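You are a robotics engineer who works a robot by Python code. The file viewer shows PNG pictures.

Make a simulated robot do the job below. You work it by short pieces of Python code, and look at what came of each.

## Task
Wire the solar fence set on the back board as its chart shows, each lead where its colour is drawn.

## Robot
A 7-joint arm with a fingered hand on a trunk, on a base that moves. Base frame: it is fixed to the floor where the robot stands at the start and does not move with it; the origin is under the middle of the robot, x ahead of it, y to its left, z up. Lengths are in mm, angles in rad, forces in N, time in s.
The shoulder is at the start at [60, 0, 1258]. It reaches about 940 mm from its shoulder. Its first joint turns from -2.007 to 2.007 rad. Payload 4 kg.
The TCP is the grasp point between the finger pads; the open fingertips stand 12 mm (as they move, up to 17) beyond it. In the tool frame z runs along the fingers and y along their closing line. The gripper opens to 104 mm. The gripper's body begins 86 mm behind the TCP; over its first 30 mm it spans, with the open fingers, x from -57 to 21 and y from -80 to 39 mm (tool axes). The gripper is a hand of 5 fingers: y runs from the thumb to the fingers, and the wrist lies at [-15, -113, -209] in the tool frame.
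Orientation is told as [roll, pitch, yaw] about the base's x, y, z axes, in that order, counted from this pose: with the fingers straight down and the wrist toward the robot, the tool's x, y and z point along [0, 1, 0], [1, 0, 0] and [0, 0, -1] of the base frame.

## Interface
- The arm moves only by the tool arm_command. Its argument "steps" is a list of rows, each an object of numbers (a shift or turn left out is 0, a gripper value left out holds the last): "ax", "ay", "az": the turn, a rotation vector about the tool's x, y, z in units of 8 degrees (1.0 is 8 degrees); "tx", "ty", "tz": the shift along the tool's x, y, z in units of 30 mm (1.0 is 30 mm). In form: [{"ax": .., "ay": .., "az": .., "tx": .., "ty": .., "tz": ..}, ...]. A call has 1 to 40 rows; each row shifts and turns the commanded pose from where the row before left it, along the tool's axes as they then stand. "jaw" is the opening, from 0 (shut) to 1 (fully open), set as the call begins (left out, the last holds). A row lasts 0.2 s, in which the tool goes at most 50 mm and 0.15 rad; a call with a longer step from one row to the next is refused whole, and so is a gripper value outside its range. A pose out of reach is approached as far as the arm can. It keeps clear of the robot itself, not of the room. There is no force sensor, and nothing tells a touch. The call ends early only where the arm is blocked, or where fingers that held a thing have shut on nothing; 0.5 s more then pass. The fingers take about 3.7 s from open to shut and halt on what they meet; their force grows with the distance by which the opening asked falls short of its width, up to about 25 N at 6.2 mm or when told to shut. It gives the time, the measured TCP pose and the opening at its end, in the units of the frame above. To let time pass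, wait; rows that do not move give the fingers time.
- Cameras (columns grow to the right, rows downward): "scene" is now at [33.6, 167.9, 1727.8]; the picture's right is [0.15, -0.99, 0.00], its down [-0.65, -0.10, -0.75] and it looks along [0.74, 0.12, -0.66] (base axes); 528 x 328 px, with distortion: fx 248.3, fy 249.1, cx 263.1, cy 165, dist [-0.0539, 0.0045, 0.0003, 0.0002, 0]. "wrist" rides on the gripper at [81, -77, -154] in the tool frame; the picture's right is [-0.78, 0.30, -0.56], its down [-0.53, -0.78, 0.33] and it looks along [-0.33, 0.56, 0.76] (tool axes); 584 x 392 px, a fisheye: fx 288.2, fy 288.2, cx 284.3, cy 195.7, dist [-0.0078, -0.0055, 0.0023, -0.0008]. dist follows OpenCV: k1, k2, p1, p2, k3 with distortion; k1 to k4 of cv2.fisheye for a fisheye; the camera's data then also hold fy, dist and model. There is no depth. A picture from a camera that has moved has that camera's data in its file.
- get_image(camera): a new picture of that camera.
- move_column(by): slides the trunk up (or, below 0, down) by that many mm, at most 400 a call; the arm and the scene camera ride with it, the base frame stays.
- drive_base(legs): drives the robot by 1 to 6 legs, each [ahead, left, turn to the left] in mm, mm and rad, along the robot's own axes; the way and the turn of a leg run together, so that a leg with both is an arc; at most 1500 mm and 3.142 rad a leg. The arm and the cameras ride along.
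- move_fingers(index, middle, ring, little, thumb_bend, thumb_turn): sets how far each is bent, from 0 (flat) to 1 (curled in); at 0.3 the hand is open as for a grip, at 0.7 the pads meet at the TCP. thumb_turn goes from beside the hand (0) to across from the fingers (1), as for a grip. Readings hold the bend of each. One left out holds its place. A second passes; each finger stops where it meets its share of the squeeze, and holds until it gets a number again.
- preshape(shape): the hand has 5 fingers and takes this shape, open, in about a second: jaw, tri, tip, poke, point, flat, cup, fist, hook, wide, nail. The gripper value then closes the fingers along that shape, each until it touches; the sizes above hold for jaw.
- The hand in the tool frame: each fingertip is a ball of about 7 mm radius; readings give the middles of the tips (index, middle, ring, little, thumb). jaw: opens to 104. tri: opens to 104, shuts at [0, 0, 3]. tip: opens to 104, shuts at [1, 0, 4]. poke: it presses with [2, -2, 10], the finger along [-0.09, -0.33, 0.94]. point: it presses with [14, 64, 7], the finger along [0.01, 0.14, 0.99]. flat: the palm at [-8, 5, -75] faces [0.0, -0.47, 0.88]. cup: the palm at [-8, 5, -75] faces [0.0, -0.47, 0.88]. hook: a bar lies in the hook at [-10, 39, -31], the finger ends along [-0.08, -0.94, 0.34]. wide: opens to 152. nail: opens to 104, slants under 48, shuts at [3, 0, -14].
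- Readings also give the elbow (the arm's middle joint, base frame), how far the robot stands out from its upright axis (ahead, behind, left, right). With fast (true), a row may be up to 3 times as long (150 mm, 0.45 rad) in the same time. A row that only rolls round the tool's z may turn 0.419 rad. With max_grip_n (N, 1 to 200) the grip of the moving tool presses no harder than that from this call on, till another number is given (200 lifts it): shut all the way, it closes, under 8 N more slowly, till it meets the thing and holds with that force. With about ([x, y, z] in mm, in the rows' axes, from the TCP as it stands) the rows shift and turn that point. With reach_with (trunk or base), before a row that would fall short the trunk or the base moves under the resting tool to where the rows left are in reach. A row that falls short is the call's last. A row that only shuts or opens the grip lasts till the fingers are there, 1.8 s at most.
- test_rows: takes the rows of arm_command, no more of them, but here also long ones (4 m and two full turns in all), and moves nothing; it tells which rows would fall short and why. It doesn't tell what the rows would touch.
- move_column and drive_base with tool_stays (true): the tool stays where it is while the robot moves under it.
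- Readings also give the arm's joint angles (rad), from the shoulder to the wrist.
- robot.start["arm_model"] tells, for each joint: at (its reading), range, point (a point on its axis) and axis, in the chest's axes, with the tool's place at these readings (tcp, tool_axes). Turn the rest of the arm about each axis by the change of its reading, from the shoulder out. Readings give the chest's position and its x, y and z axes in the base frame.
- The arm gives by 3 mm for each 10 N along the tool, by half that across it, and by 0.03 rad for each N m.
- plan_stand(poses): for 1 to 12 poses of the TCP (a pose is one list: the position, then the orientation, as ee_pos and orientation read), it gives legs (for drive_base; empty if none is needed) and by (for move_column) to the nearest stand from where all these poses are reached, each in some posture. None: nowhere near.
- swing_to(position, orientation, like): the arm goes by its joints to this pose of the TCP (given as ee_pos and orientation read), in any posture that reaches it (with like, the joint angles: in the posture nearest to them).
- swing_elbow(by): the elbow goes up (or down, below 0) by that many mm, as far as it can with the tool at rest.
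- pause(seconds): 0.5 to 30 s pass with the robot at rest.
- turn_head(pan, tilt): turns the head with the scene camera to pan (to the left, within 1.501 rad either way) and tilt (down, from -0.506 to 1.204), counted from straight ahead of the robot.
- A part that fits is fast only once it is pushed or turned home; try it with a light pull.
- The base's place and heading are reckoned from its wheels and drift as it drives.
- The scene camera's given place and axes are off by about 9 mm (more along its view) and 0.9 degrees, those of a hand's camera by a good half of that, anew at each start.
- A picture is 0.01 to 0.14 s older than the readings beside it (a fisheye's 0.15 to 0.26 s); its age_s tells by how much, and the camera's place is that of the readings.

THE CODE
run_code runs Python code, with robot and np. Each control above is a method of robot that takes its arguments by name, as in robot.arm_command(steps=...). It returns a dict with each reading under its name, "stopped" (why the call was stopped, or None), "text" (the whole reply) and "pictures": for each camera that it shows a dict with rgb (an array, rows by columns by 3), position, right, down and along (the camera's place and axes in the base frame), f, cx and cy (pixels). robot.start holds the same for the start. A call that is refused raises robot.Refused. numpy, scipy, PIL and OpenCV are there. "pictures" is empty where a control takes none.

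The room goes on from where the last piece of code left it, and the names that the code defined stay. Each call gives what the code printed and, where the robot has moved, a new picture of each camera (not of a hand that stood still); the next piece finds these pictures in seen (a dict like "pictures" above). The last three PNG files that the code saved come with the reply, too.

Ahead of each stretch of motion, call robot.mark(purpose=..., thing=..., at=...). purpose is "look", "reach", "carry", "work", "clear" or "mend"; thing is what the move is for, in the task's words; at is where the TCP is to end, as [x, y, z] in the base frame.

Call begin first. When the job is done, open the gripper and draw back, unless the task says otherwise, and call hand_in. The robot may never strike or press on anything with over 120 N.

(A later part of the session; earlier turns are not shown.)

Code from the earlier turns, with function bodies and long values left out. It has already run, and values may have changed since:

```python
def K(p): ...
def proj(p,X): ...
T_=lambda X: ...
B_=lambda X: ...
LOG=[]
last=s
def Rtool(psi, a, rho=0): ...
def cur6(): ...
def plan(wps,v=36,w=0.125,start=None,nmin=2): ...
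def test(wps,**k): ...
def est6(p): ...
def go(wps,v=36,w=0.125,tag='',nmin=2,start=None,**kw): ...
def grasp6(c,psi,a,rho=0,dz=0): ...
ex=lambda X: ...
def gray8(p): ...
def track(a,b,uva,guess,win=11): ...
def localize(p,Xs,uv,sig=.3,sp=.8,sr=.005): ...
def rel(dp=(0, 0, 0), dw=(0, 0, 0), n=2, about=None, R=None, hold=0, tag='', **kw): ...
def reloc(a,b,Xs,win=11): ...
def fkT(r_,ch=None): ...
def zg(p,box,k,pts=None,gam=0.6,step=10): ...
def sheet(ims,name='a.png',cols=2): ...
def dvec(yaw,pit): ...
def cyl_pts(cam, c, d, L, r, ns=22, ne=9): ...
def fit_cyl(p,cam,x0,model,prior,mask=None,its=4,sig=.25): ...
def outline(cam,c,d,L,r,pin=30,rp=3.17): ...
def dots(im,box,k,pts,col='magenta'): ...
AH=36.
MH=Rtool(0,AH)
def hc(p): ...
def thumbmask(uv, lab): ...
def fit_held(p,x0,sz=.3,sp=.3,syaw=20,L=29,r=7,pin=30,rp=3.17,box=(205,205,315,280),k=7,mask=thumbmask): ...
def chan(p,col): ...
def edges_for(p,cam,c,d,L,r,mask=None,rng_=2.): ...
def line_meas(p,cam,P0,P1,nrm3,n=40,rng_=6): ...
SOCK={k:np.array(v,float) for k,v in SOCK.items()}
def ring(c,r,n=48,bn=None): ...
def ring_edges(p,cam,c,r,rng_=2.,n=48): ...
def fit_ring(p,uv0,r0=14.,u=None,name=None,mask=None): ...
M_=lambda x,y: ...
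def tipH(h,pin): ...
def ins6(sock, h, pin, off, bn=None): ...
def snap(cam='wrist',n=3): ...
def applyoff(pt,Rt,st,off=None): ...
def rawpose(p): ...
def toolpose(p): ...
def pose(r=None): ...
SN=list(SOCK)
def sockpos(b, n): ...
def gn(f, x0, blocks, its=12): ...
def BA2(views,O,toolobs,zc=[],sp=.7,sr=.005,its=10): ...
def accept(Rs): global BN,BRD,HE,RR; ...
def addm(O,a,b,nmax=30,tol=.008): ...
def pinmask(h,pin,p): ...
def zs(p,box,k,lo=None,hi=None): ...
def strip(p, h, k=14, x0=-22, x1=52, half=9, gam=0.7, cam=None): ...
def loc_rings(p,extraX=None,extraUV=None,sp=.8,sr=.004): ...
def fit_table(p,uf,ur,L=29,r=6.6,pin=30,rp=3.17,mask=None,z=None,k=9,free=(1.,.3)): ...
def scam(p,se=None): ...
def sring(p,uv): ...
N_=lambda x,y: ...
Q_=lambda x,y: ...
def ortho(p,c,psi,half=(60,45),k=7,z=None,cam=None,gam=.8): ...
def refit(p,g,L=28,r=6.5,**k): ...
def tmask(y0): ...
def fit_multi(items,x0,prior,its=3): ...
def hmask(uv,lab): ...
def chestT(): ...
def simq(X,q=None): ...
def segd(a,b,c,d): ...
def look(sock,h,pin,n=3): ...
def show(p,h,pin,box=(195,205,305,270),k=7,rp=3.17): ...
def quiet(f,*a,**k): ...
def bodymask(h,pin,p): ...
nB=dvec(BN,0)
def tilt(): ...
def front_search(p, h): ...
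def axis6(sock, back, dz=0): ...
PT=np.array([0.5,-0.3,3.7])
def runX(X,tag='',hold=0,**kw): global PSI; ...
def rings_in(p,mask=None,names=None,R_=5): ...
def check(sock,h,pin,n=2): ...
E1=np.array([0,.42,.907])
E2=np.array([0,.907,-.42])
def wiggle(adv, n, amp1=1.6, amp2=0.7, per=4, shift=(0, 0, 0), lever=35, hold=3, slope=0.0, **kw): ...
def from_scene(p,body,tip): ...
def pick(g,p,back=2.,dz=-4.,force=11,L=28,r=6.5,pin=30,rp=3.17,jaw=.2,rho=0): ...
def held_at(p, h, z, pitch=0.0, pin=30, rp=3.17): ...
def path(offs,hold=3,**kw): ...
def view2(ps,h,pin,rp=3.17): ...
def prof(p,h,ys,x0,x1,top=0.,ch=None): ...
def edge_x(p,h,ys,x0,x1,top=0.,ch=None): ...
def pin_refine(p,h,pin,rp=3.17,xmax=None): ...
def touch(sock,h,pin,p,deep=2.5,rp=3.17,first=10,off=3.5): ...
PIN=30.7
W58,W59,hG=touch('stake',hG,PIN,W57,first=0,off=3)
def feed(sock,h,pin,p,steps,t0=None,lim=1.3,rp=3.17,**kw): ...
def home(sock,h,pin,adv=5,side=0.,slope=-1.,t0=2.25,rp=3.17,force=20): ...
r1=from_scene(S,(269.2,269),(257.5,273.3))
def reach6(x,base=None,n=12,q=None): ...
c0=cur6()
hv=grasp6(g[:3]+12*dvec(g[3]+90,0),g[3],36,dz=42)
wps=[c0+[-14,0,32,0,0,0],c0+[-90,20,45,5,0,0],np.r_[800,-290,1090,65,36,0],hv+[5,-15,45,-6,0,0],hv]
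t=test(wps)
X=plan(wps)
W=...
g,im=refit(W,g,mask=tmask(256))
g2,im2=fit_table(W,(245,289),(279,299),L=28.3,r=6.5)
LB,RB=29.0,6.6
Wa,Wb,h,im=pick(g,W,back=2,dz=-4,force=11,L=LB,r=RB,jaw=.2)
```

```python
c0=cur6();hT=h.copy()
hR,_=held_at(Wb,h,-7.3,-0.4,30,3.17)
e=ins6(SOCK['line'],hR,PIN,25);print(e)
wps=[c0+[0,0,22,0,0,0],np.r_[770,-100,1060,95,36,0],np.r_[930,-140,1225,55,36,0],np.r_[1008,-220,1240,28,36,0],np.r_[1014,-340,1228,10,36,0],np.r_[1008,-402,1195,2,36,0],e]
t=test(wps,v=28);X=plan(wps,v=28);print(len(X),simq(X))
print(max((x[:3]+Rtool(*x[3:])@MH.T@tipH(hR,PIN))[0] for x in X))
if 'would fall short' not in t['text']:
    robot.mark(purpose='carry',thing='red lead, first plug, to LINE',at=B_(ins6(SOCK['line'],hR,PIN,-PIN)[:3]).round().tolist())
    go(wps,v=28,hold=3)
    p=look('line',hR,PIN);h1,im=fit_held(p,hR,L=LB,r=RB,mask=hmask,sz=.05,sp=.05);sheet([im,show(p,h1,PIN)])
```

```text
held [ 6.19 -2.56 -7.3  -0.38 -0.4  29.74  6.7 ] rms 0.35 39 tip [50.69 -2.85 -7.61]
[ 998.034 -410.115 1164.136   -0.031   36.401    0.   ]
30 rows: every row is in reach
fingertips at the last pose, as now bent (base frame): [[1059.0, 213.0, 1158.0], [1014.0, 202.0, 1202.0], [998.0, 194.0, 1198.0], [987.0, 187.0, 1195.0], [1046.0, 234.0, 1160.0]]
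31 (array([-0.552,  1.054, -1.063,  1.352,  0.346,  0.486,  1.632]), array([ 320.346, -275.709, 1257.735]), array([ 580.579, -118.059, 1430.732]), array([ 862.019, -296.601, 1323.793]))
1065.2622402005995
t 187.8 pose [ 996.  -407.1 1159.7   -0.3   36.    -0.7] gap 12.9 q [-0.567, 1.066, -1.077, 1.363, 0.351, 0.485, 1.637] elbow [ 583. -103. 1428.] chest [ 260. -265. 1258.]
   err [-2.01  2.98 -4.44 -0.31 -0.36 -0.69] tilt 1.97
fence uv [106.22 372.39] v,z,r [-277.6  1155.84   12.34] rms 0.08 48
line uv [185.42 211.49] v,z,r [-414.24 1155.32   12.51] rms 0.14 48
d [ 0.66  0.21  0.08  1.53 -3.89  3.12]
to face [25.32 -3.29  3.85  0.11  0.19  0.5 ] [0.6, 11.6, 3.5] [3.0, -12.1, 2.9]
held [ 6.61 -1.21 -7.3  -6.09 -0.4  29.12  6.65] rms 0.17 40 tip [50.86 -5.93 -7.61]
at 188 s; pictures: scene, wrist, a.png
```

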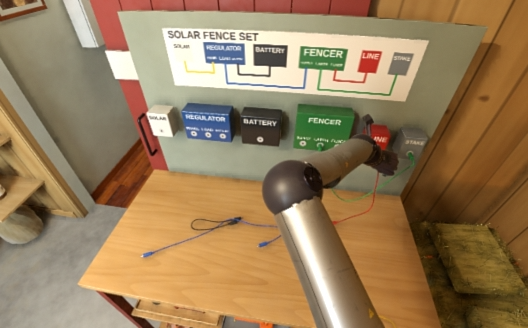

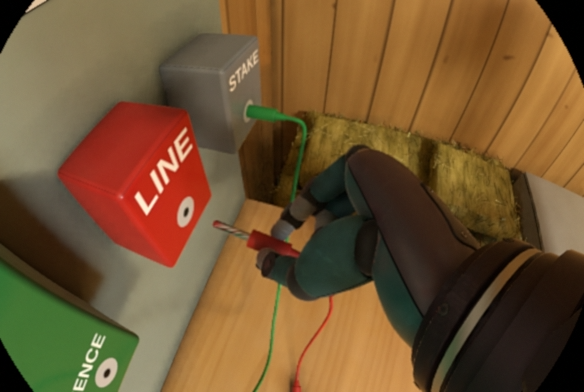

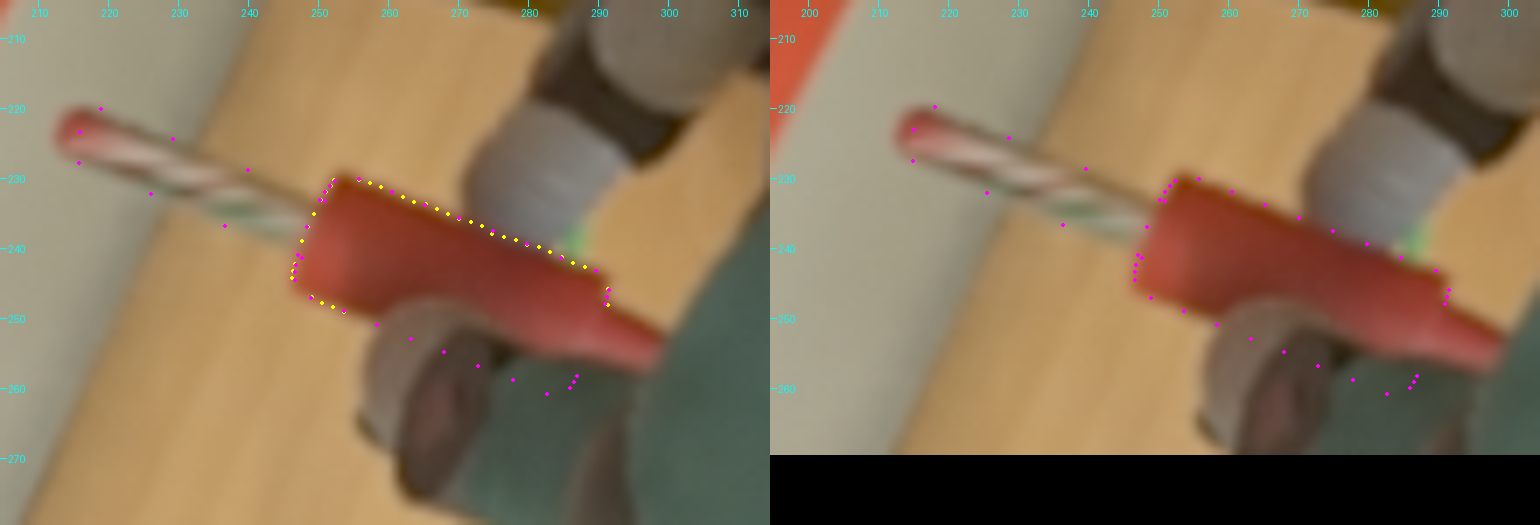

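```python
PIN=32.;hR=pin_refine(p,h1,PIN,3.17);print(hR)
S2=snap('scene',2);pL=p
robot.mark(purpose='work',thing='red lead, first plug, into LINE',at=B_(ins6(SOCK['line'],hR,PIN,-PIN)[:3]).round().tolist())
a,b,hR=touch('line',hR,PIN,p,deep=2.5)
```

```text
pin angle 0.2 score 0.9
[ 6.615 -1.207 -7.298 -6.313 -0.4   29.115  6.653]
t 189.5 to face [ 3.71  0.25 -0.78 -0.03  0.06 -0.07] slip -0.3 dy,dyaw [0.44 2.12] depth -4.01 tilt 2.06 12.1 [0.6, 11.6, 3.5] [2.5, -13.7, 3.1]
      in-picture offset -0.17
pin angle 0.2 score 1.14
tip [52.889 -6.326 -7.624] -> [52.707 -4.349 -7.624]
t 191.2 to face [-1.49 -0.09  0.11 -0.08  0.    0.  ] slip 0.17 dy,dyaw [-0.18 -0.05] depth 1.66 tilt 2.06 12.9 [0.6, 11.6, 3.5] [2.1, -11.2, 3.4]
      in-picture offset -0.03
at 191 s; pictures: scene, wrist, a.png
```

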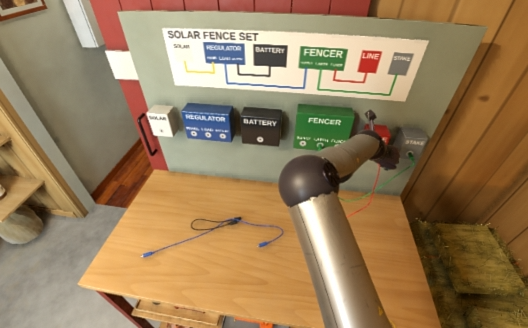

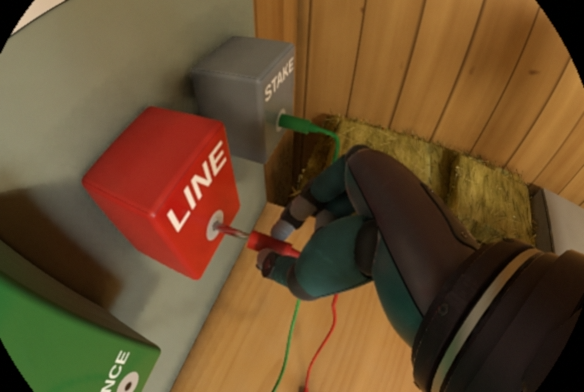

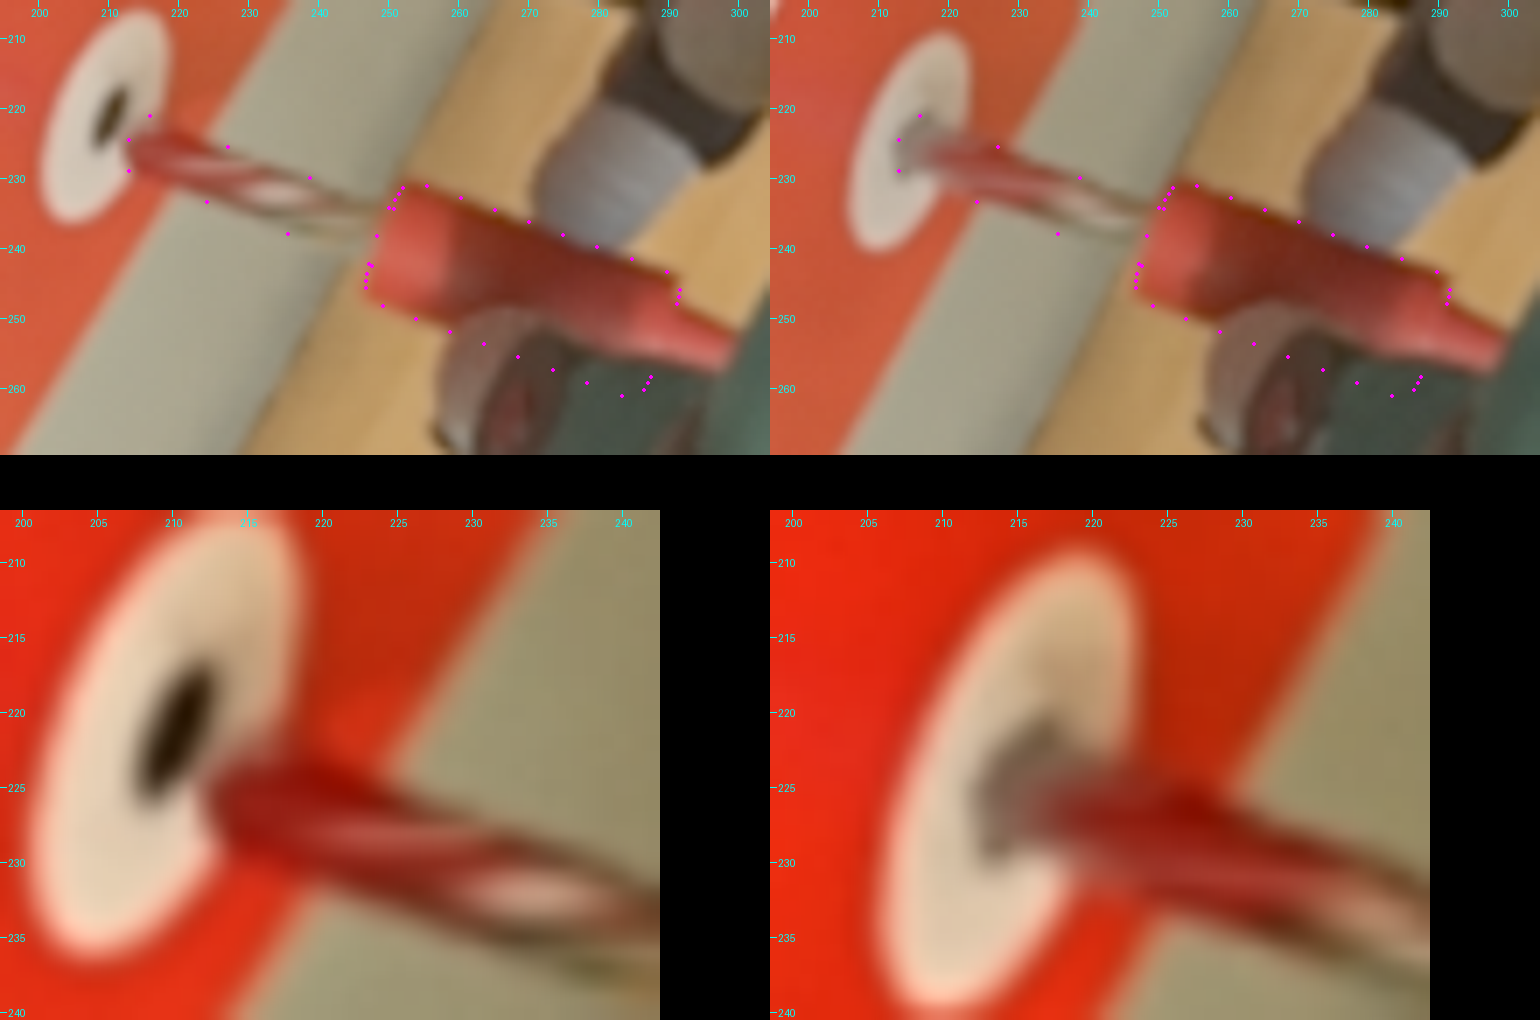

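```python
T0=2.06
wiggle(4.5,4,amp1=.8,amp2=.4,hold=2);p=check('line',hR,PIN,3);view2([b,p],hR,PIN,3.17)
```

```text
t 192.5 to face [-3.97  1.19  1.6  -0.14  0.09  0.08] slip -2.09 dy,dyaw [0.24 0.19] depth 1.89 tilt 1.14 10.6 [0.6, 11.6, 3.5] [1.0, -11.4, 3.1]
      in-picture offset -0.21
at 193 s; pictures: scene, wrist, a.png
```

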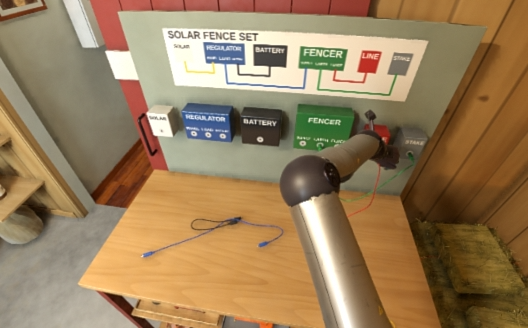

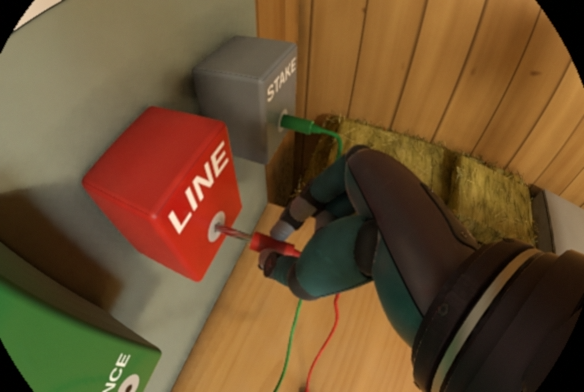

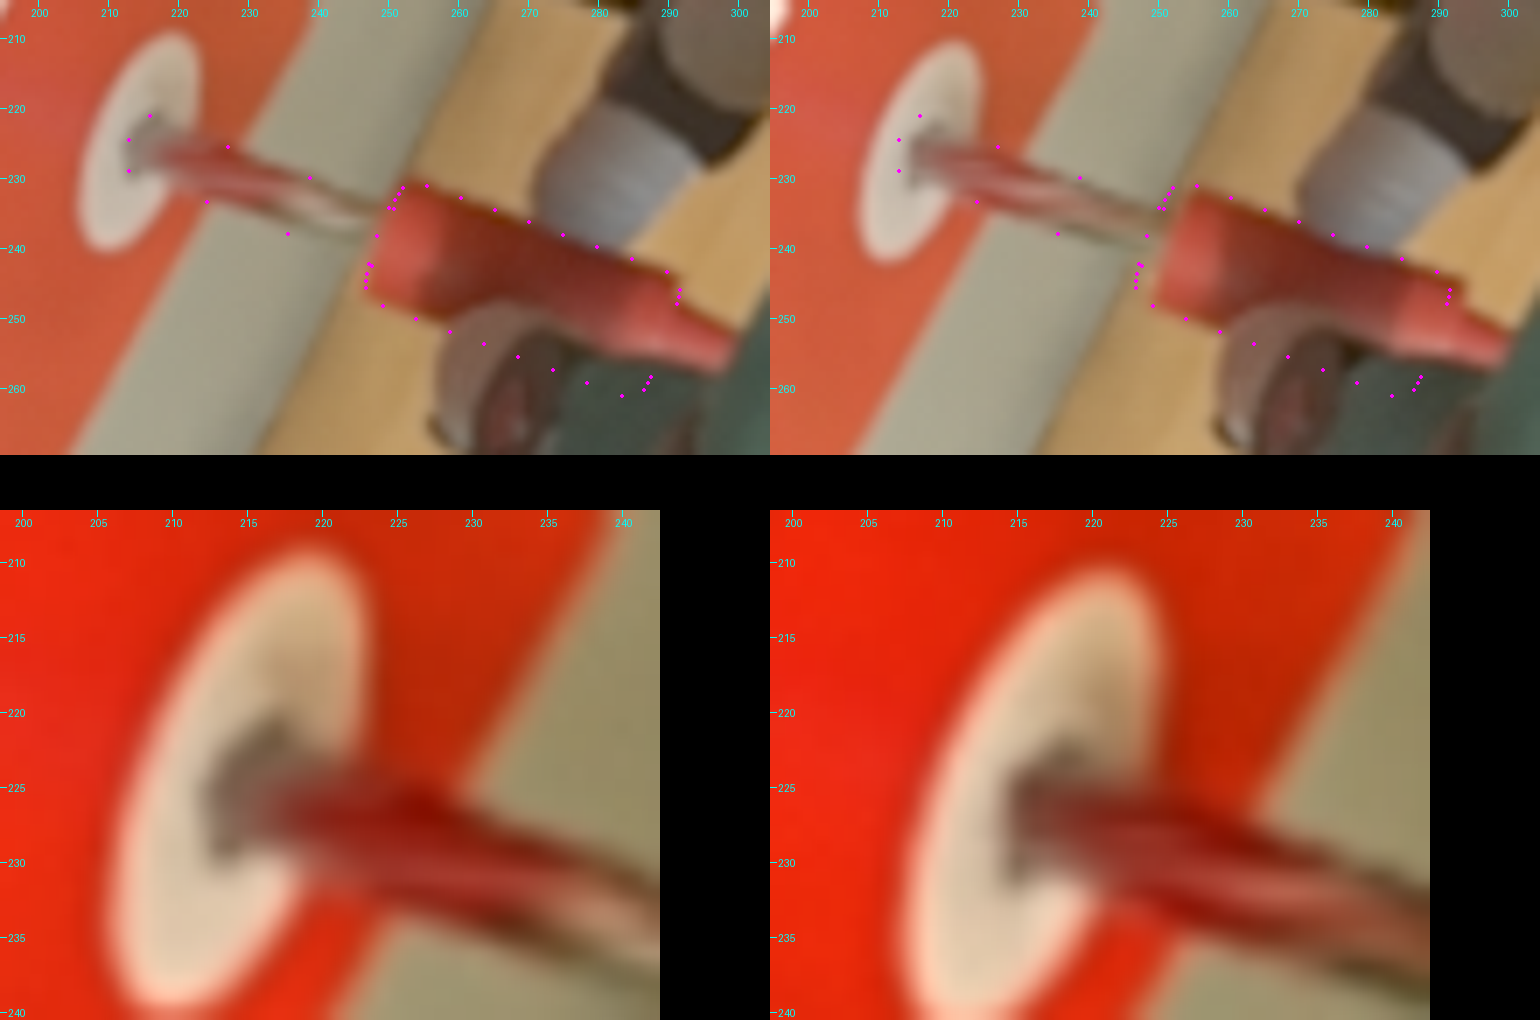

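```python
PIN=30.6
hN,_=held_at(b,hR,-6.0,3.6,PIN,3.17);hN=pin_refine(b,hN,PIN,3.17);print(hN,tipH(hN,PIN),proj(hc(b),tipH(hN,PIN)),ins6(SOCK['line'],hN,PIN,5)-est6(p))
robot.mark(purpose='mend',thing='red lead, first plug, into LINE',at=B_(ins6(SOCK['line'],hN,PIN,-3)[:3]).round().tolist())
a,b,hR=touch('line',hN,PIN,p,deep=4,first=0,off=5.5)
```

```text
held [ 6.17 -0.39 -6.   -2.53  3.6  29.29  6.59] rms 0.22 40 tip [51.14 -2.38 -3.17]
pin angle 0.1 score 1.07
[ 6.174 -0.389 -5.999 -2.64   3.6   29.289  6.586] [51.281 -2.469 -3.158] [212.43  224.053] [-7.077  1.059  0.724 -1.919 -3.92   0.076]
t 193.8 to face [ 1.79 -0.9  -0.88  0.19 -0.16  0.15] slip -0.31 dy,dyaw [ 0.32 -6.23] depth -2.1 tilt 2.14 9.9 [1.5, 10.4, 3.8] [3.3, -12.7, 3.0]
      in-picture offset 0.81
pin angle -0.5 score 0.98
tip [51.281 -2.469 -3.158] -> [50.877 -6.609 -3.158]
t 195.7 to face [-3.84  0.21 -1.1   0.1   0.09 -0.03] slip -0.12 dy,dyaw [-0.13  0.96] depth 3.72 tilt 2.14 10.4 [1.5, 10.4, 3.8] [3.3, -12.7, 3.0]
      in-picture offset -0.85
at 196 s; pictures: scene, wrist, a.png
```

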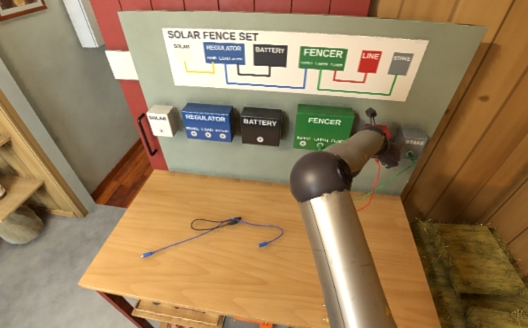

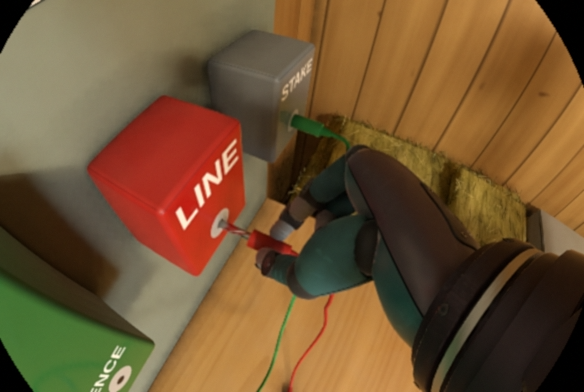

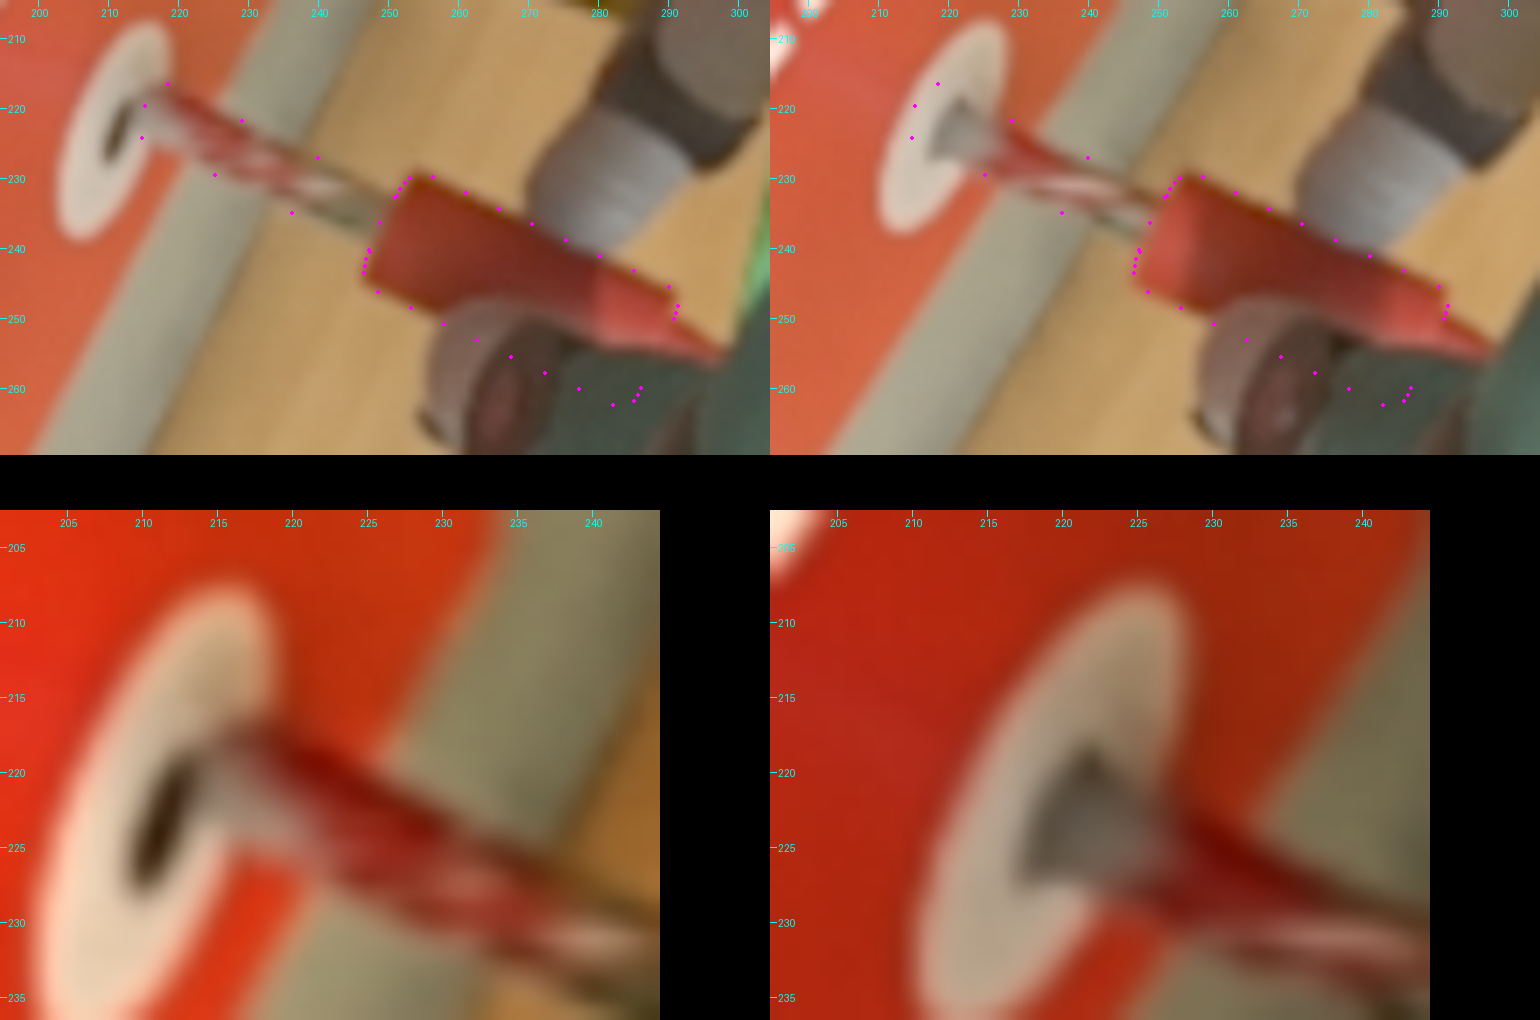

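```python
T0=2.14
robot.mark(purpose='work',thing='red lead, first plug, into LINE',at=B_(ins6(SOCK['line'],hR,PIN,-PIN)[:3]).round().tolist())
p=feed('line',hR,PIN,b,[(8,-.7),(8,0)],lim=1.0)
```

```text
t 198.1 to face [-10.08  -0.38  -0.98  -0.19   0.02  -0.05] slip -1.44 dy,dyaw [ 0.35 -0.42] depth 8.64 tilt 1.5 9.3 [1.1, 9.9, 3.5] [2.1, -11.4, 3.3]
      in-picture offset 0.28
t 200.2 to face [-13.94   0.22  -1.28   0.    -0.13  -0.01] slip -4.02 dy,dyaw [1.14 0.62] depth 9.92 tilt 0.12 9.8 [2.1, 8.7, 2.8] [1.1, -12.2, 2.7]
      in-picture offset 0.33
at 200 s; pictures: scene, wrist, a.png
```

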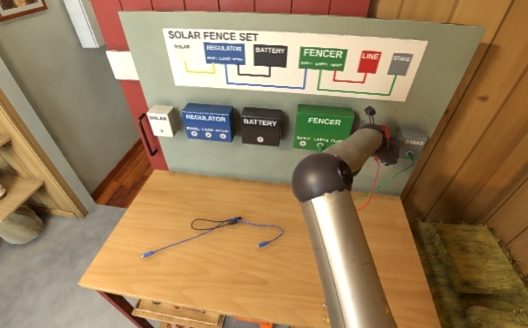

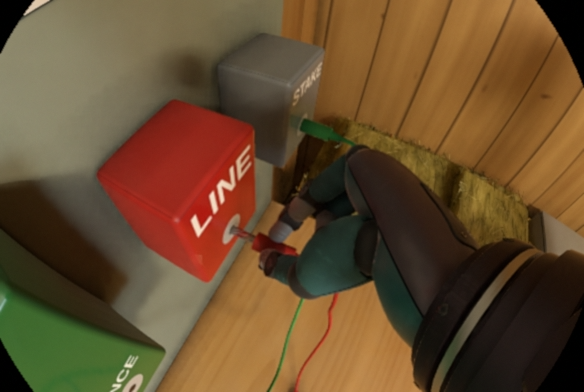

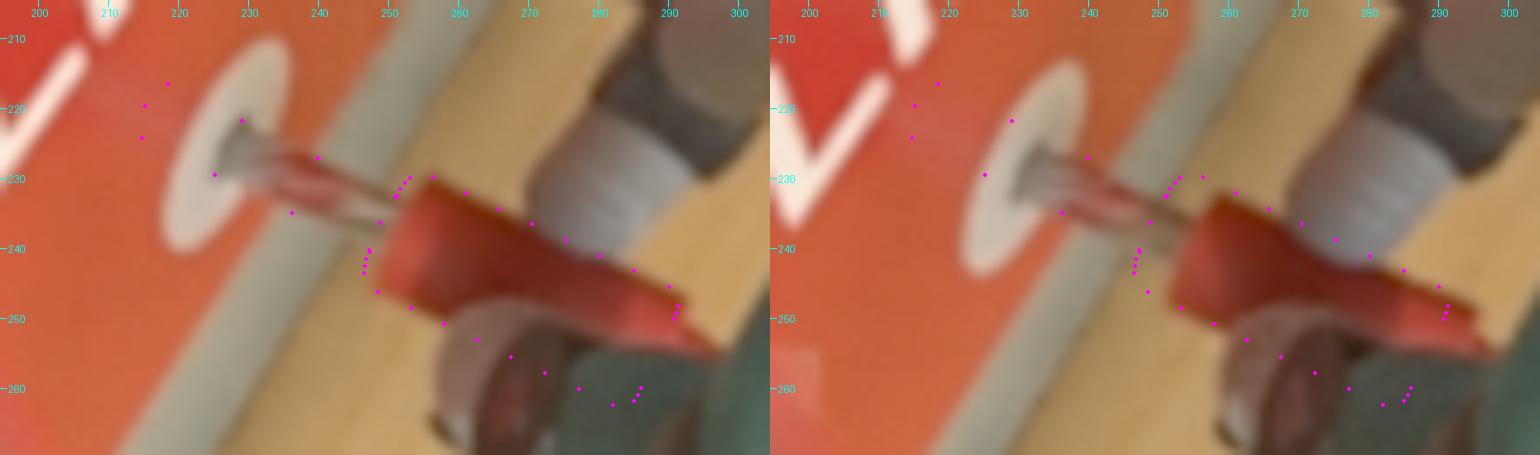

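```python
print(E1,E2,nB,AH)
print(est6(p),axis6('line',38,0) if False else '')
print(len(LOG),type(LOG[-1]))
for r in LOG[-34:]:
    r=r if isinstance(r,dict) else r[1]
    print(r['t'],T_(r['ee_pos']).round(1),r['finger_gap'],r['fingertips'][0],r['fingertips'][4])
```

```text
[0.    0.42  0.907] [ 0.     0.907 -0.42 ] [ 1.    -0.007  0.   ] 36.0
[1037.779 -413.799 1164.539    7.89    32.489    0.009] 
96 <class 'tuple'>
131.6 [ 784.6 -393.3  871.2] 5.8 [1.7, 12.6, 4.9] [1.3, -9.8, 3.2]
135.2 [ 998.5 -534.5 1159.3] 4.7 [0.4, 11.1, 4.1] [1.7, -11.8, 2.4]
136.7 [1014.7 -538.7 1162. ] 4.7 [0.4, 11.1, 4.1] [1.7, -11.8, 2.4]
138.4 [1022.2 -537.4 1162.4] 6.2 [0.7, 12.7, 4.5] [1.7, -11.8, 2.4]
139.9 [1021.8 -537.1 1164.8] 5.7 [1.4, 11.4, 3.5] [1.7, -11.8, 2.4]
141.0 [1018.4 -537.1 1166. ] 5.9 [1.1, 11.8, 4.4] [3.0, -11.4, 4.3]
142.5 [1017.4 -538.6 1162.6] 7.8 [1.1, 11.8, 4.4] [2.0, -11.4, 2.9]
144.2 [1024.9 -537.3 1163.6] 7.8 [1.1, 11.8, 4.4] [2.0, -11.4, 2.9]
146.8 [1031.4 -538.3 1164.8] 6.1 [3.4, 11.1, 4.0] [3.1, -10.0, 3.0]
149.0 [1037.7 -538.6 1165.2] 6.8 [3.9, 9.4, 3.6] [3.1, -10.8, 3.3]
151.5 [1050.7 -536.8 1171.8] 4.3 [2.2, 6.4, 2.3] [3.0, -5.7, 2.1]
152.8 [1048.8 -537.4 1166.8] 23.7 [-0.1, 18.0, 4.3] [-0.3, -18.7, 2.5]
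154.3 [1038.5 -540.4 1162. ] 23.7 [-0.1, 18.0, 4.3] [-0.3, -18.7, 2.5]
155.3 [1038.4 -539.2 1157.1] 23.7 [-0.1, 18.0, 4.3] [-0.3, -18.7, 2.5]
157.9 [1038.7 -538.5 1156. ] 7.8 [1.2, 9.4, 2.8] [-0.4, -10.8, 2.2]
160.1 [1044.  -538.9 1155.5] 7.1 [0.8, 6.3, 2.5] [-1.6, -10.0, 2.3]
161.7 [1042.3 -537.4 1158.6] 18.2 [0.9, 13.3, 3.1] [-1.9, -14.5, 2.6]
162.9 [1040.4 -539.6 1157.2] 6.5 [8.1, 8.7, 3.3] [1.3, -12.3, 3.9]
163.7 [1042.1 -538.5 1159.2] 4.4 [3.3, 8.5, 3.7] [-0.8, -11.9, 2.5]
166.4 [1050.  -537.8 1157.6] 4.6 [3.3, 8.5, 3.7] [0.0, -12.4, 3.1]
167.9 [1053.2 -536.8 1155.9] 5.2 [0.7, 9.3, 4.3] [-0.5, -9.9, 1.9]
170.1 [1050.4 -537.2 1158.1] 5.3 [0.8, 9.8, 4.6] [2.0, -11.2, 3.0]
172.4 [1049.4 -536.  1159.6] 27.4 [0.3, 19.4, 4.4] [-0.1, -21.4, 3.9]
177.7 [697.8 -74.7 913.4] 21.7 [-0.3, 16.9, 4.0] [-0.1, -18.9, 2.2]
180.1 [713.  -68.6 871.1] 20.5 [1.2, 15.4, 3.0] [3.1, -15.4, 3.4]
181.1 [713.4 -67.8 870.8] 17.6 [0.8, 12.1, 2.8] [3.5, -11.8, 2.4]
187.8 [ 993.6 -402.5 1159.7] 12.9 [0.6, 11.6, 3.5] [3.0, -12.1, 2.9]
189.5 [1015.2 -408.5 1163.6] 12.1 [0.6, 11.6, 3.5] [2.5, -13.7, 3.1]
191.2 [1020.3 -407.5 1163.3] 12.9 [0.6, 11.6, 3.5] [2.1, -11.2, 3.4]
192.5 [1022.3 -408.5 1161.8] 10.6 [0.6, 11.6, 3.5] [1.0, -11.4, 3.1]
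193.8 [1019.1 -408.  1163.1] 9.9 [1.5, 10.4, 3.8] [3.3, -12.7, 3.0]
195.7 [1024.5 -409.3 1164.4] 10.4 [1.5, 10.4, 3.8] [3.3, -12.7, 3.0]
198.1 [1030.2 -408.  1163.2] 9.3 [1.1, 9.9, 3.5] [2.1, -11.4, 3.3]
200.2 [1034.1 -410.4 1164.2] 9.8 [2.1, 8.7, 2.8] [1.1, -12.2, 2.7]
at 200 s; pictures: none, as the robot has not moved
```

```python
tg=axis6('line',39,dz=1.6)
robot.mark(purpose='work',thing='red plug in LINE: firmer grip to push it home',at=B_(tg[:3]).round().tolist())
quiet(rel,-nB*5,n=1,hold=2,jaw=.17)
st=est6(p)+[.3,0,0,0,0,0]
print(last['fingertips'][::4],tilt())
quiet(go,[tg],v=5,start=st,hold=2)
def look2(sock,depth,pin,n=3):
    # picture with the plug standing in its socket
    q=snap('wrist',n);x=est6(q);R=Rtool(*x[3:])
    for it in range(2):
        x=est6(q);R=Rtool(*x[3:]);c=MH@R.T@(SOCK[sock]-nB*(pin-depth+LB/2)-x[:3]);d=MH@R.T@nB
        h=np.r_[c,np.degrees(np.arctan2(d[1],d[0])),np.degrees(np.arcsin(d[2])),LB,RB]
        if it==0: quiet(rings_in,q,bodymask(h,pin+10,q),[k for k in SN if abs(SOCK[k][1]-SOCK[sock][1])<160]);quiet(loc_rings,q)
    print('axis in hand',h.round(2),q['read']['fingertips'][::4],'tilt',round(tilt(),2))
    h0=h.copy();h0[:3]+=front_search(q,h)*dvec(h[3],h[4])
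    h2,im=fit_held(q,h0,L=LB,r=RB,pin=pin,mask=hmask,sz=.05,sp=.05);print('depth',round(depth+(h2-h)[0],2));return q,h2,im
q,h2,im=look2('line',9.9,PIN);im.save('a.png')
```

```text
[[1.1, 13.3, 3.9], [1.3, -15.0, 3.2]] 2.140215360915973
axis in hand [ 6.45 -0.3  -2.28 -0.31  0.07 29.    6.6 ] [[1.5, 16.3, 4.0], [0.2, -16.6, 3.1]] tilt 2.2
held [ 6.71  0.08 -2.28 -0.94  0.07 29.73  6.62] rms 0.18 41 tip [51.81 -0.66 -2.22]
depth 10.16
at 203 s; pictures: scene, wrist, a.png
```

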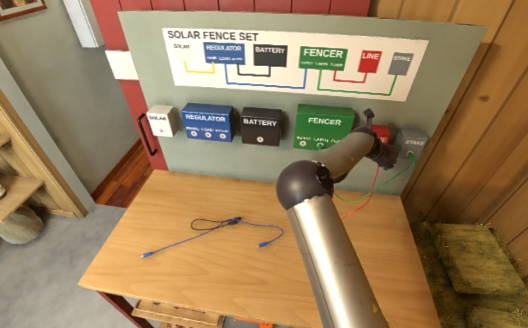

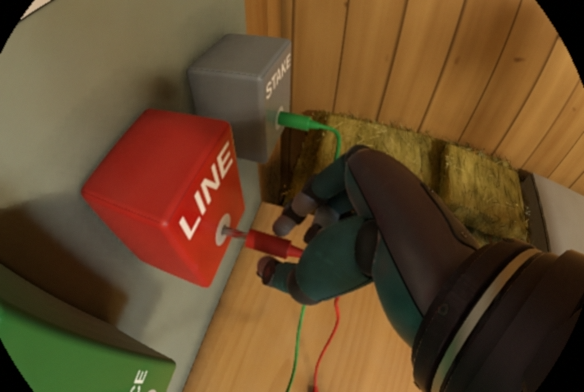

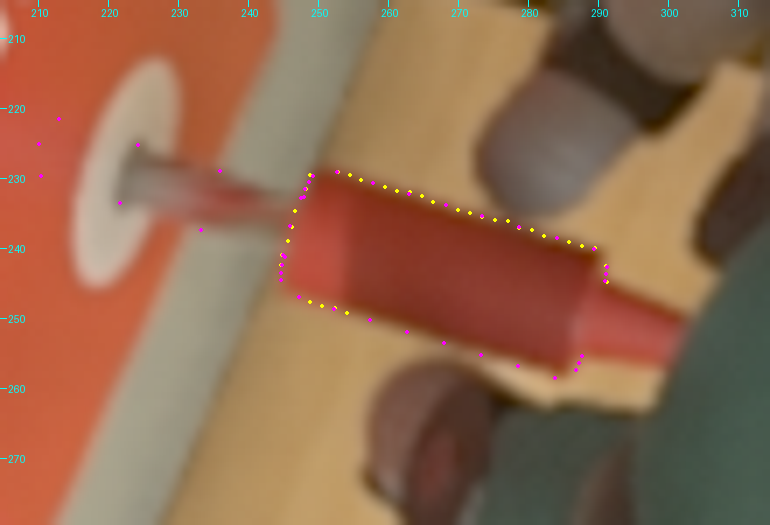

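```python
LB=29.7
quiet(rel,[0,-.3,1.6],n=1,hold=4,jaw=0.0,max_grip_n=17)
q,h2,im=look2('line',10.2,PIN);hR=h2.copy();hR[5]=LB;T0=2.15
im.save('b.png')
```

```text
axis in hand [ 6.1   0.38 -3.31 -0.36 -0.02 29.7   6.6 ] [[1.6, 8.7, 3.1], [0.0, -13.5, 3.4]] tilt 2.14
held [ 6.54 -0.01 -3.31  0.55 -0.02 29.91  6.65] rms 0.2 41 tip [51.99  0.43 -3.32]
depth 10.64
at 205 s; pictures: scene, wrist, b.png
```

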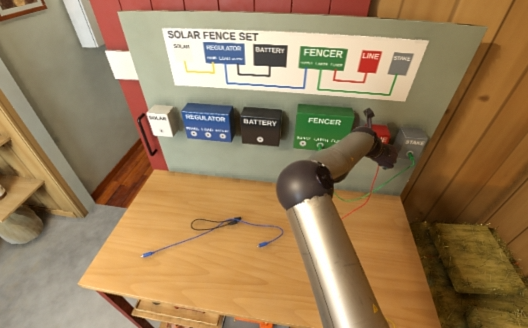

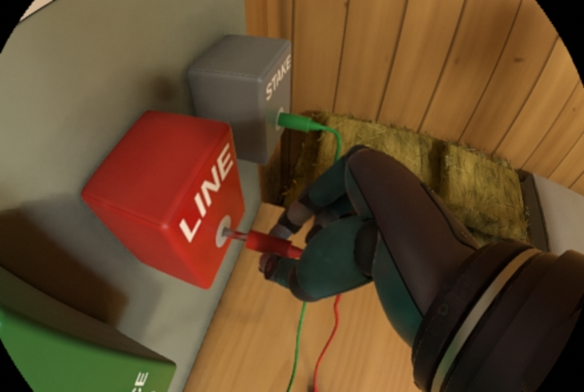

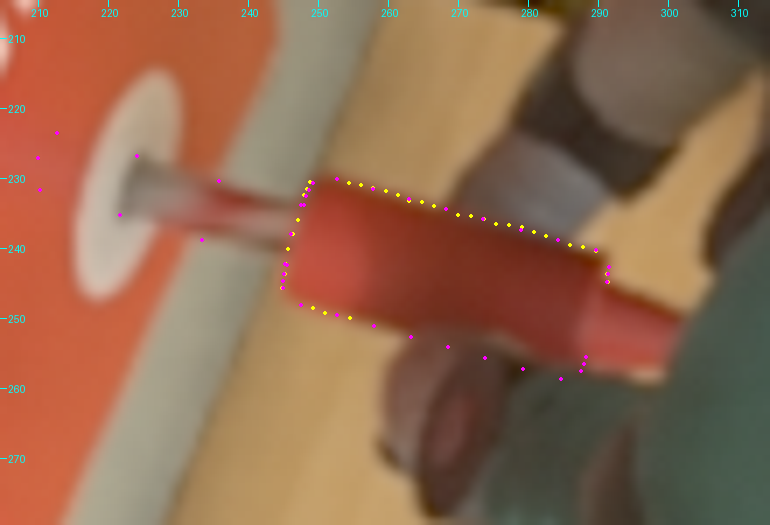

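```python
q['lat']=0.;qreg=q;aL,bL=a,b
p=feed('line',hR,PIN,q,[(7,-.8),(7,0)],lim=1.0)
```

```text
t 206.8 to face [-16.34   1.61   0.01  -0.78   0.31  -0.13] slip -1.01 dy,dyaw [0.34 0.45] depth 15.33 tilt 1.61 6.1 [1.6, 8.7, 3.1] [-1.0, -14.2, 3.1]
      in-picture offset -1.26
t 209.0 to face [-20.64   0.51  -0.1   -0.42   0.09  -0.13] slip -1.53 dy,dyaw [ 0.06 -0.12] depth 19.11 tilt 0.67 6.8 [1.6, 8.7, 3.1] [0.4, -13.0, 2.7]
      in-picture offset -0.49
at 209 s; pictures: scene, wrist, a.png
```

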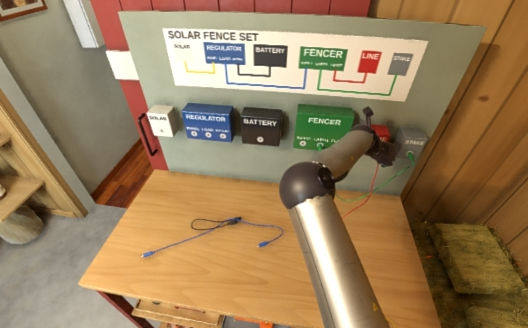

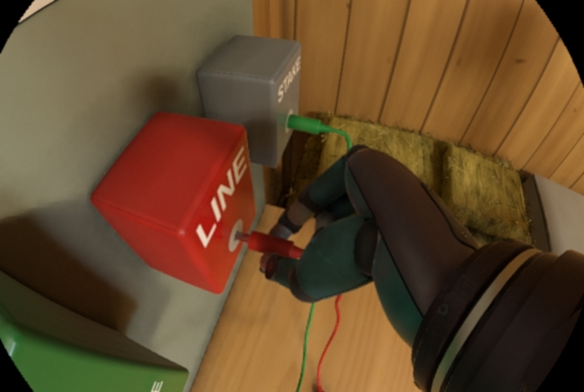

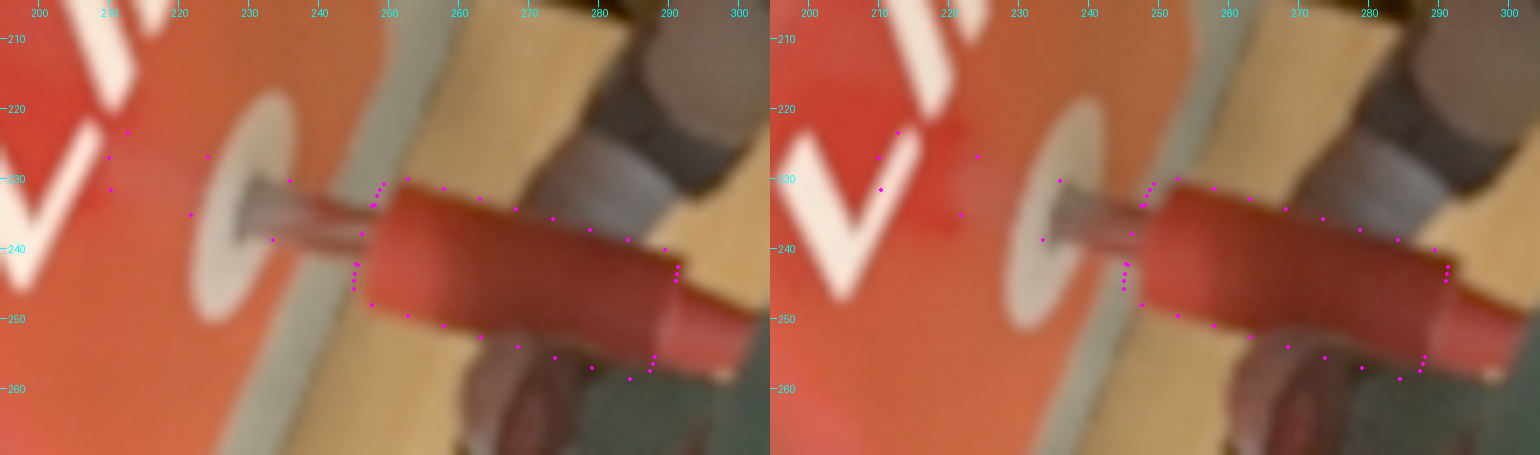

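```python
p=feed('line',hR,PIN,p,[(5,-1.),(6,0)],lim=1.9)
```

```text
t 211.0 to face [-25.75   0.43   0.54  -0.68   0.35  -0.25] slip 0.14 dy,dyaw [ 0.1  -1.02] depth 25.89 tilt 0.75 6.9 [0.5, 6.8, 3.8] [0.4, -13.0, 2.7]
      in-picture offset -0.08
t 213.1 to face [-31.81   0.47   1.23  -0.77   0.4   -0.27] slip -1.37 dy,dyaw [-0.16 -1.37] depth 30.44 tilt 0.56 6.8 [0.5, 6.8, 3.8] [0.4, -13.0, 2.7]
      in-picture offset -0.06
at 213 s; pictures: scene, wrist, a.png
```

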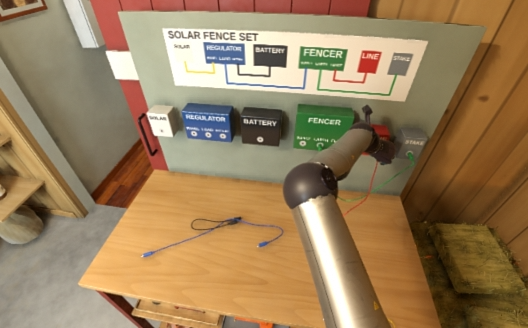

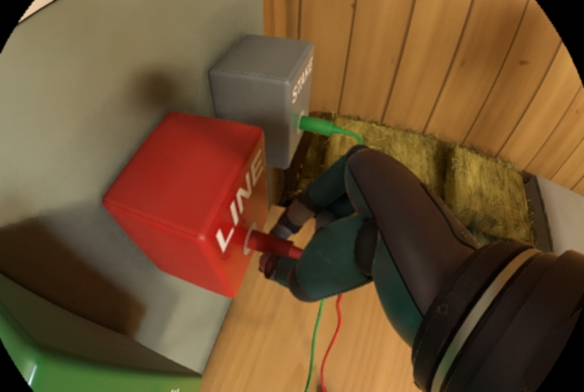

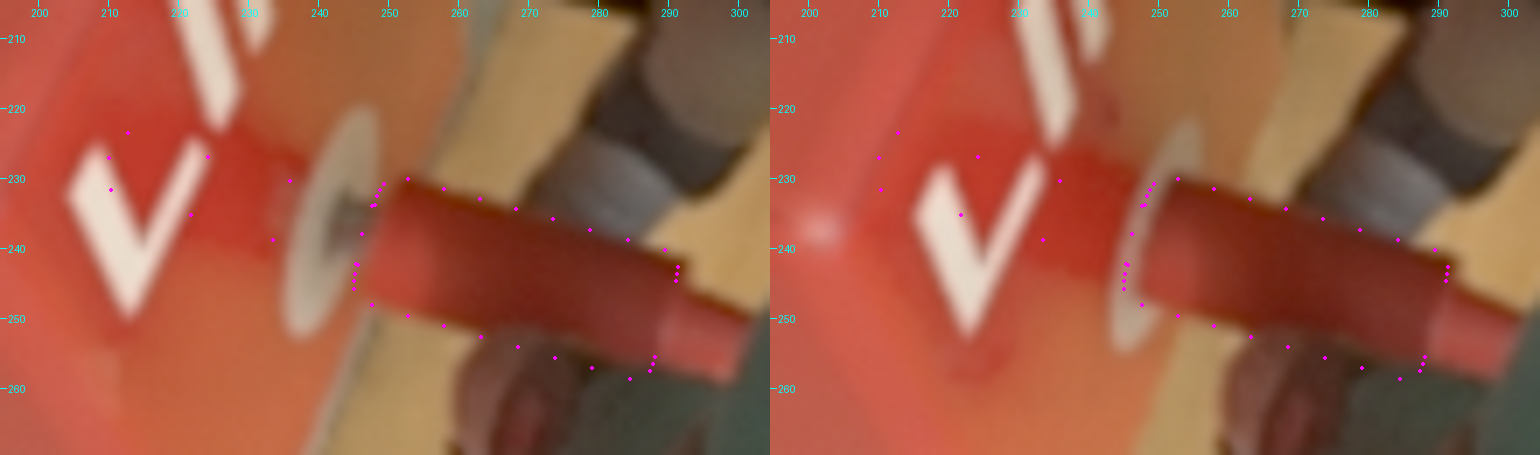

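```python
a,b=home('line',hR,PIN,adv=4,side=0,slope=-.3,t0=2.15,force=20)
```

```text
t 214.6 to face [-32.49   0.21   0.39  -0.57   0.44  -0.28] slip -2.18 dy,dyaw [-0.28 -0.9 ] depth 30.31 tilt -0.3 6.7 [0.5, 6.8, 3.8] [0.1, -13.8, 1.7]
      in-picture offset -0.31
t 215.9 to face [-30.33  -0.26   0.62  -0.62   0.01  -0.12] slip 2.36 dy,dyaw [-0.6  -0.99] depth 32.7 tilt 2.08 6.2 [0.5, 6.8, 3.8] [0.9, -13.2, 3.4]
      in-picture offset -0.06
at 216 s; pictures: scene, wrist, a.png
```

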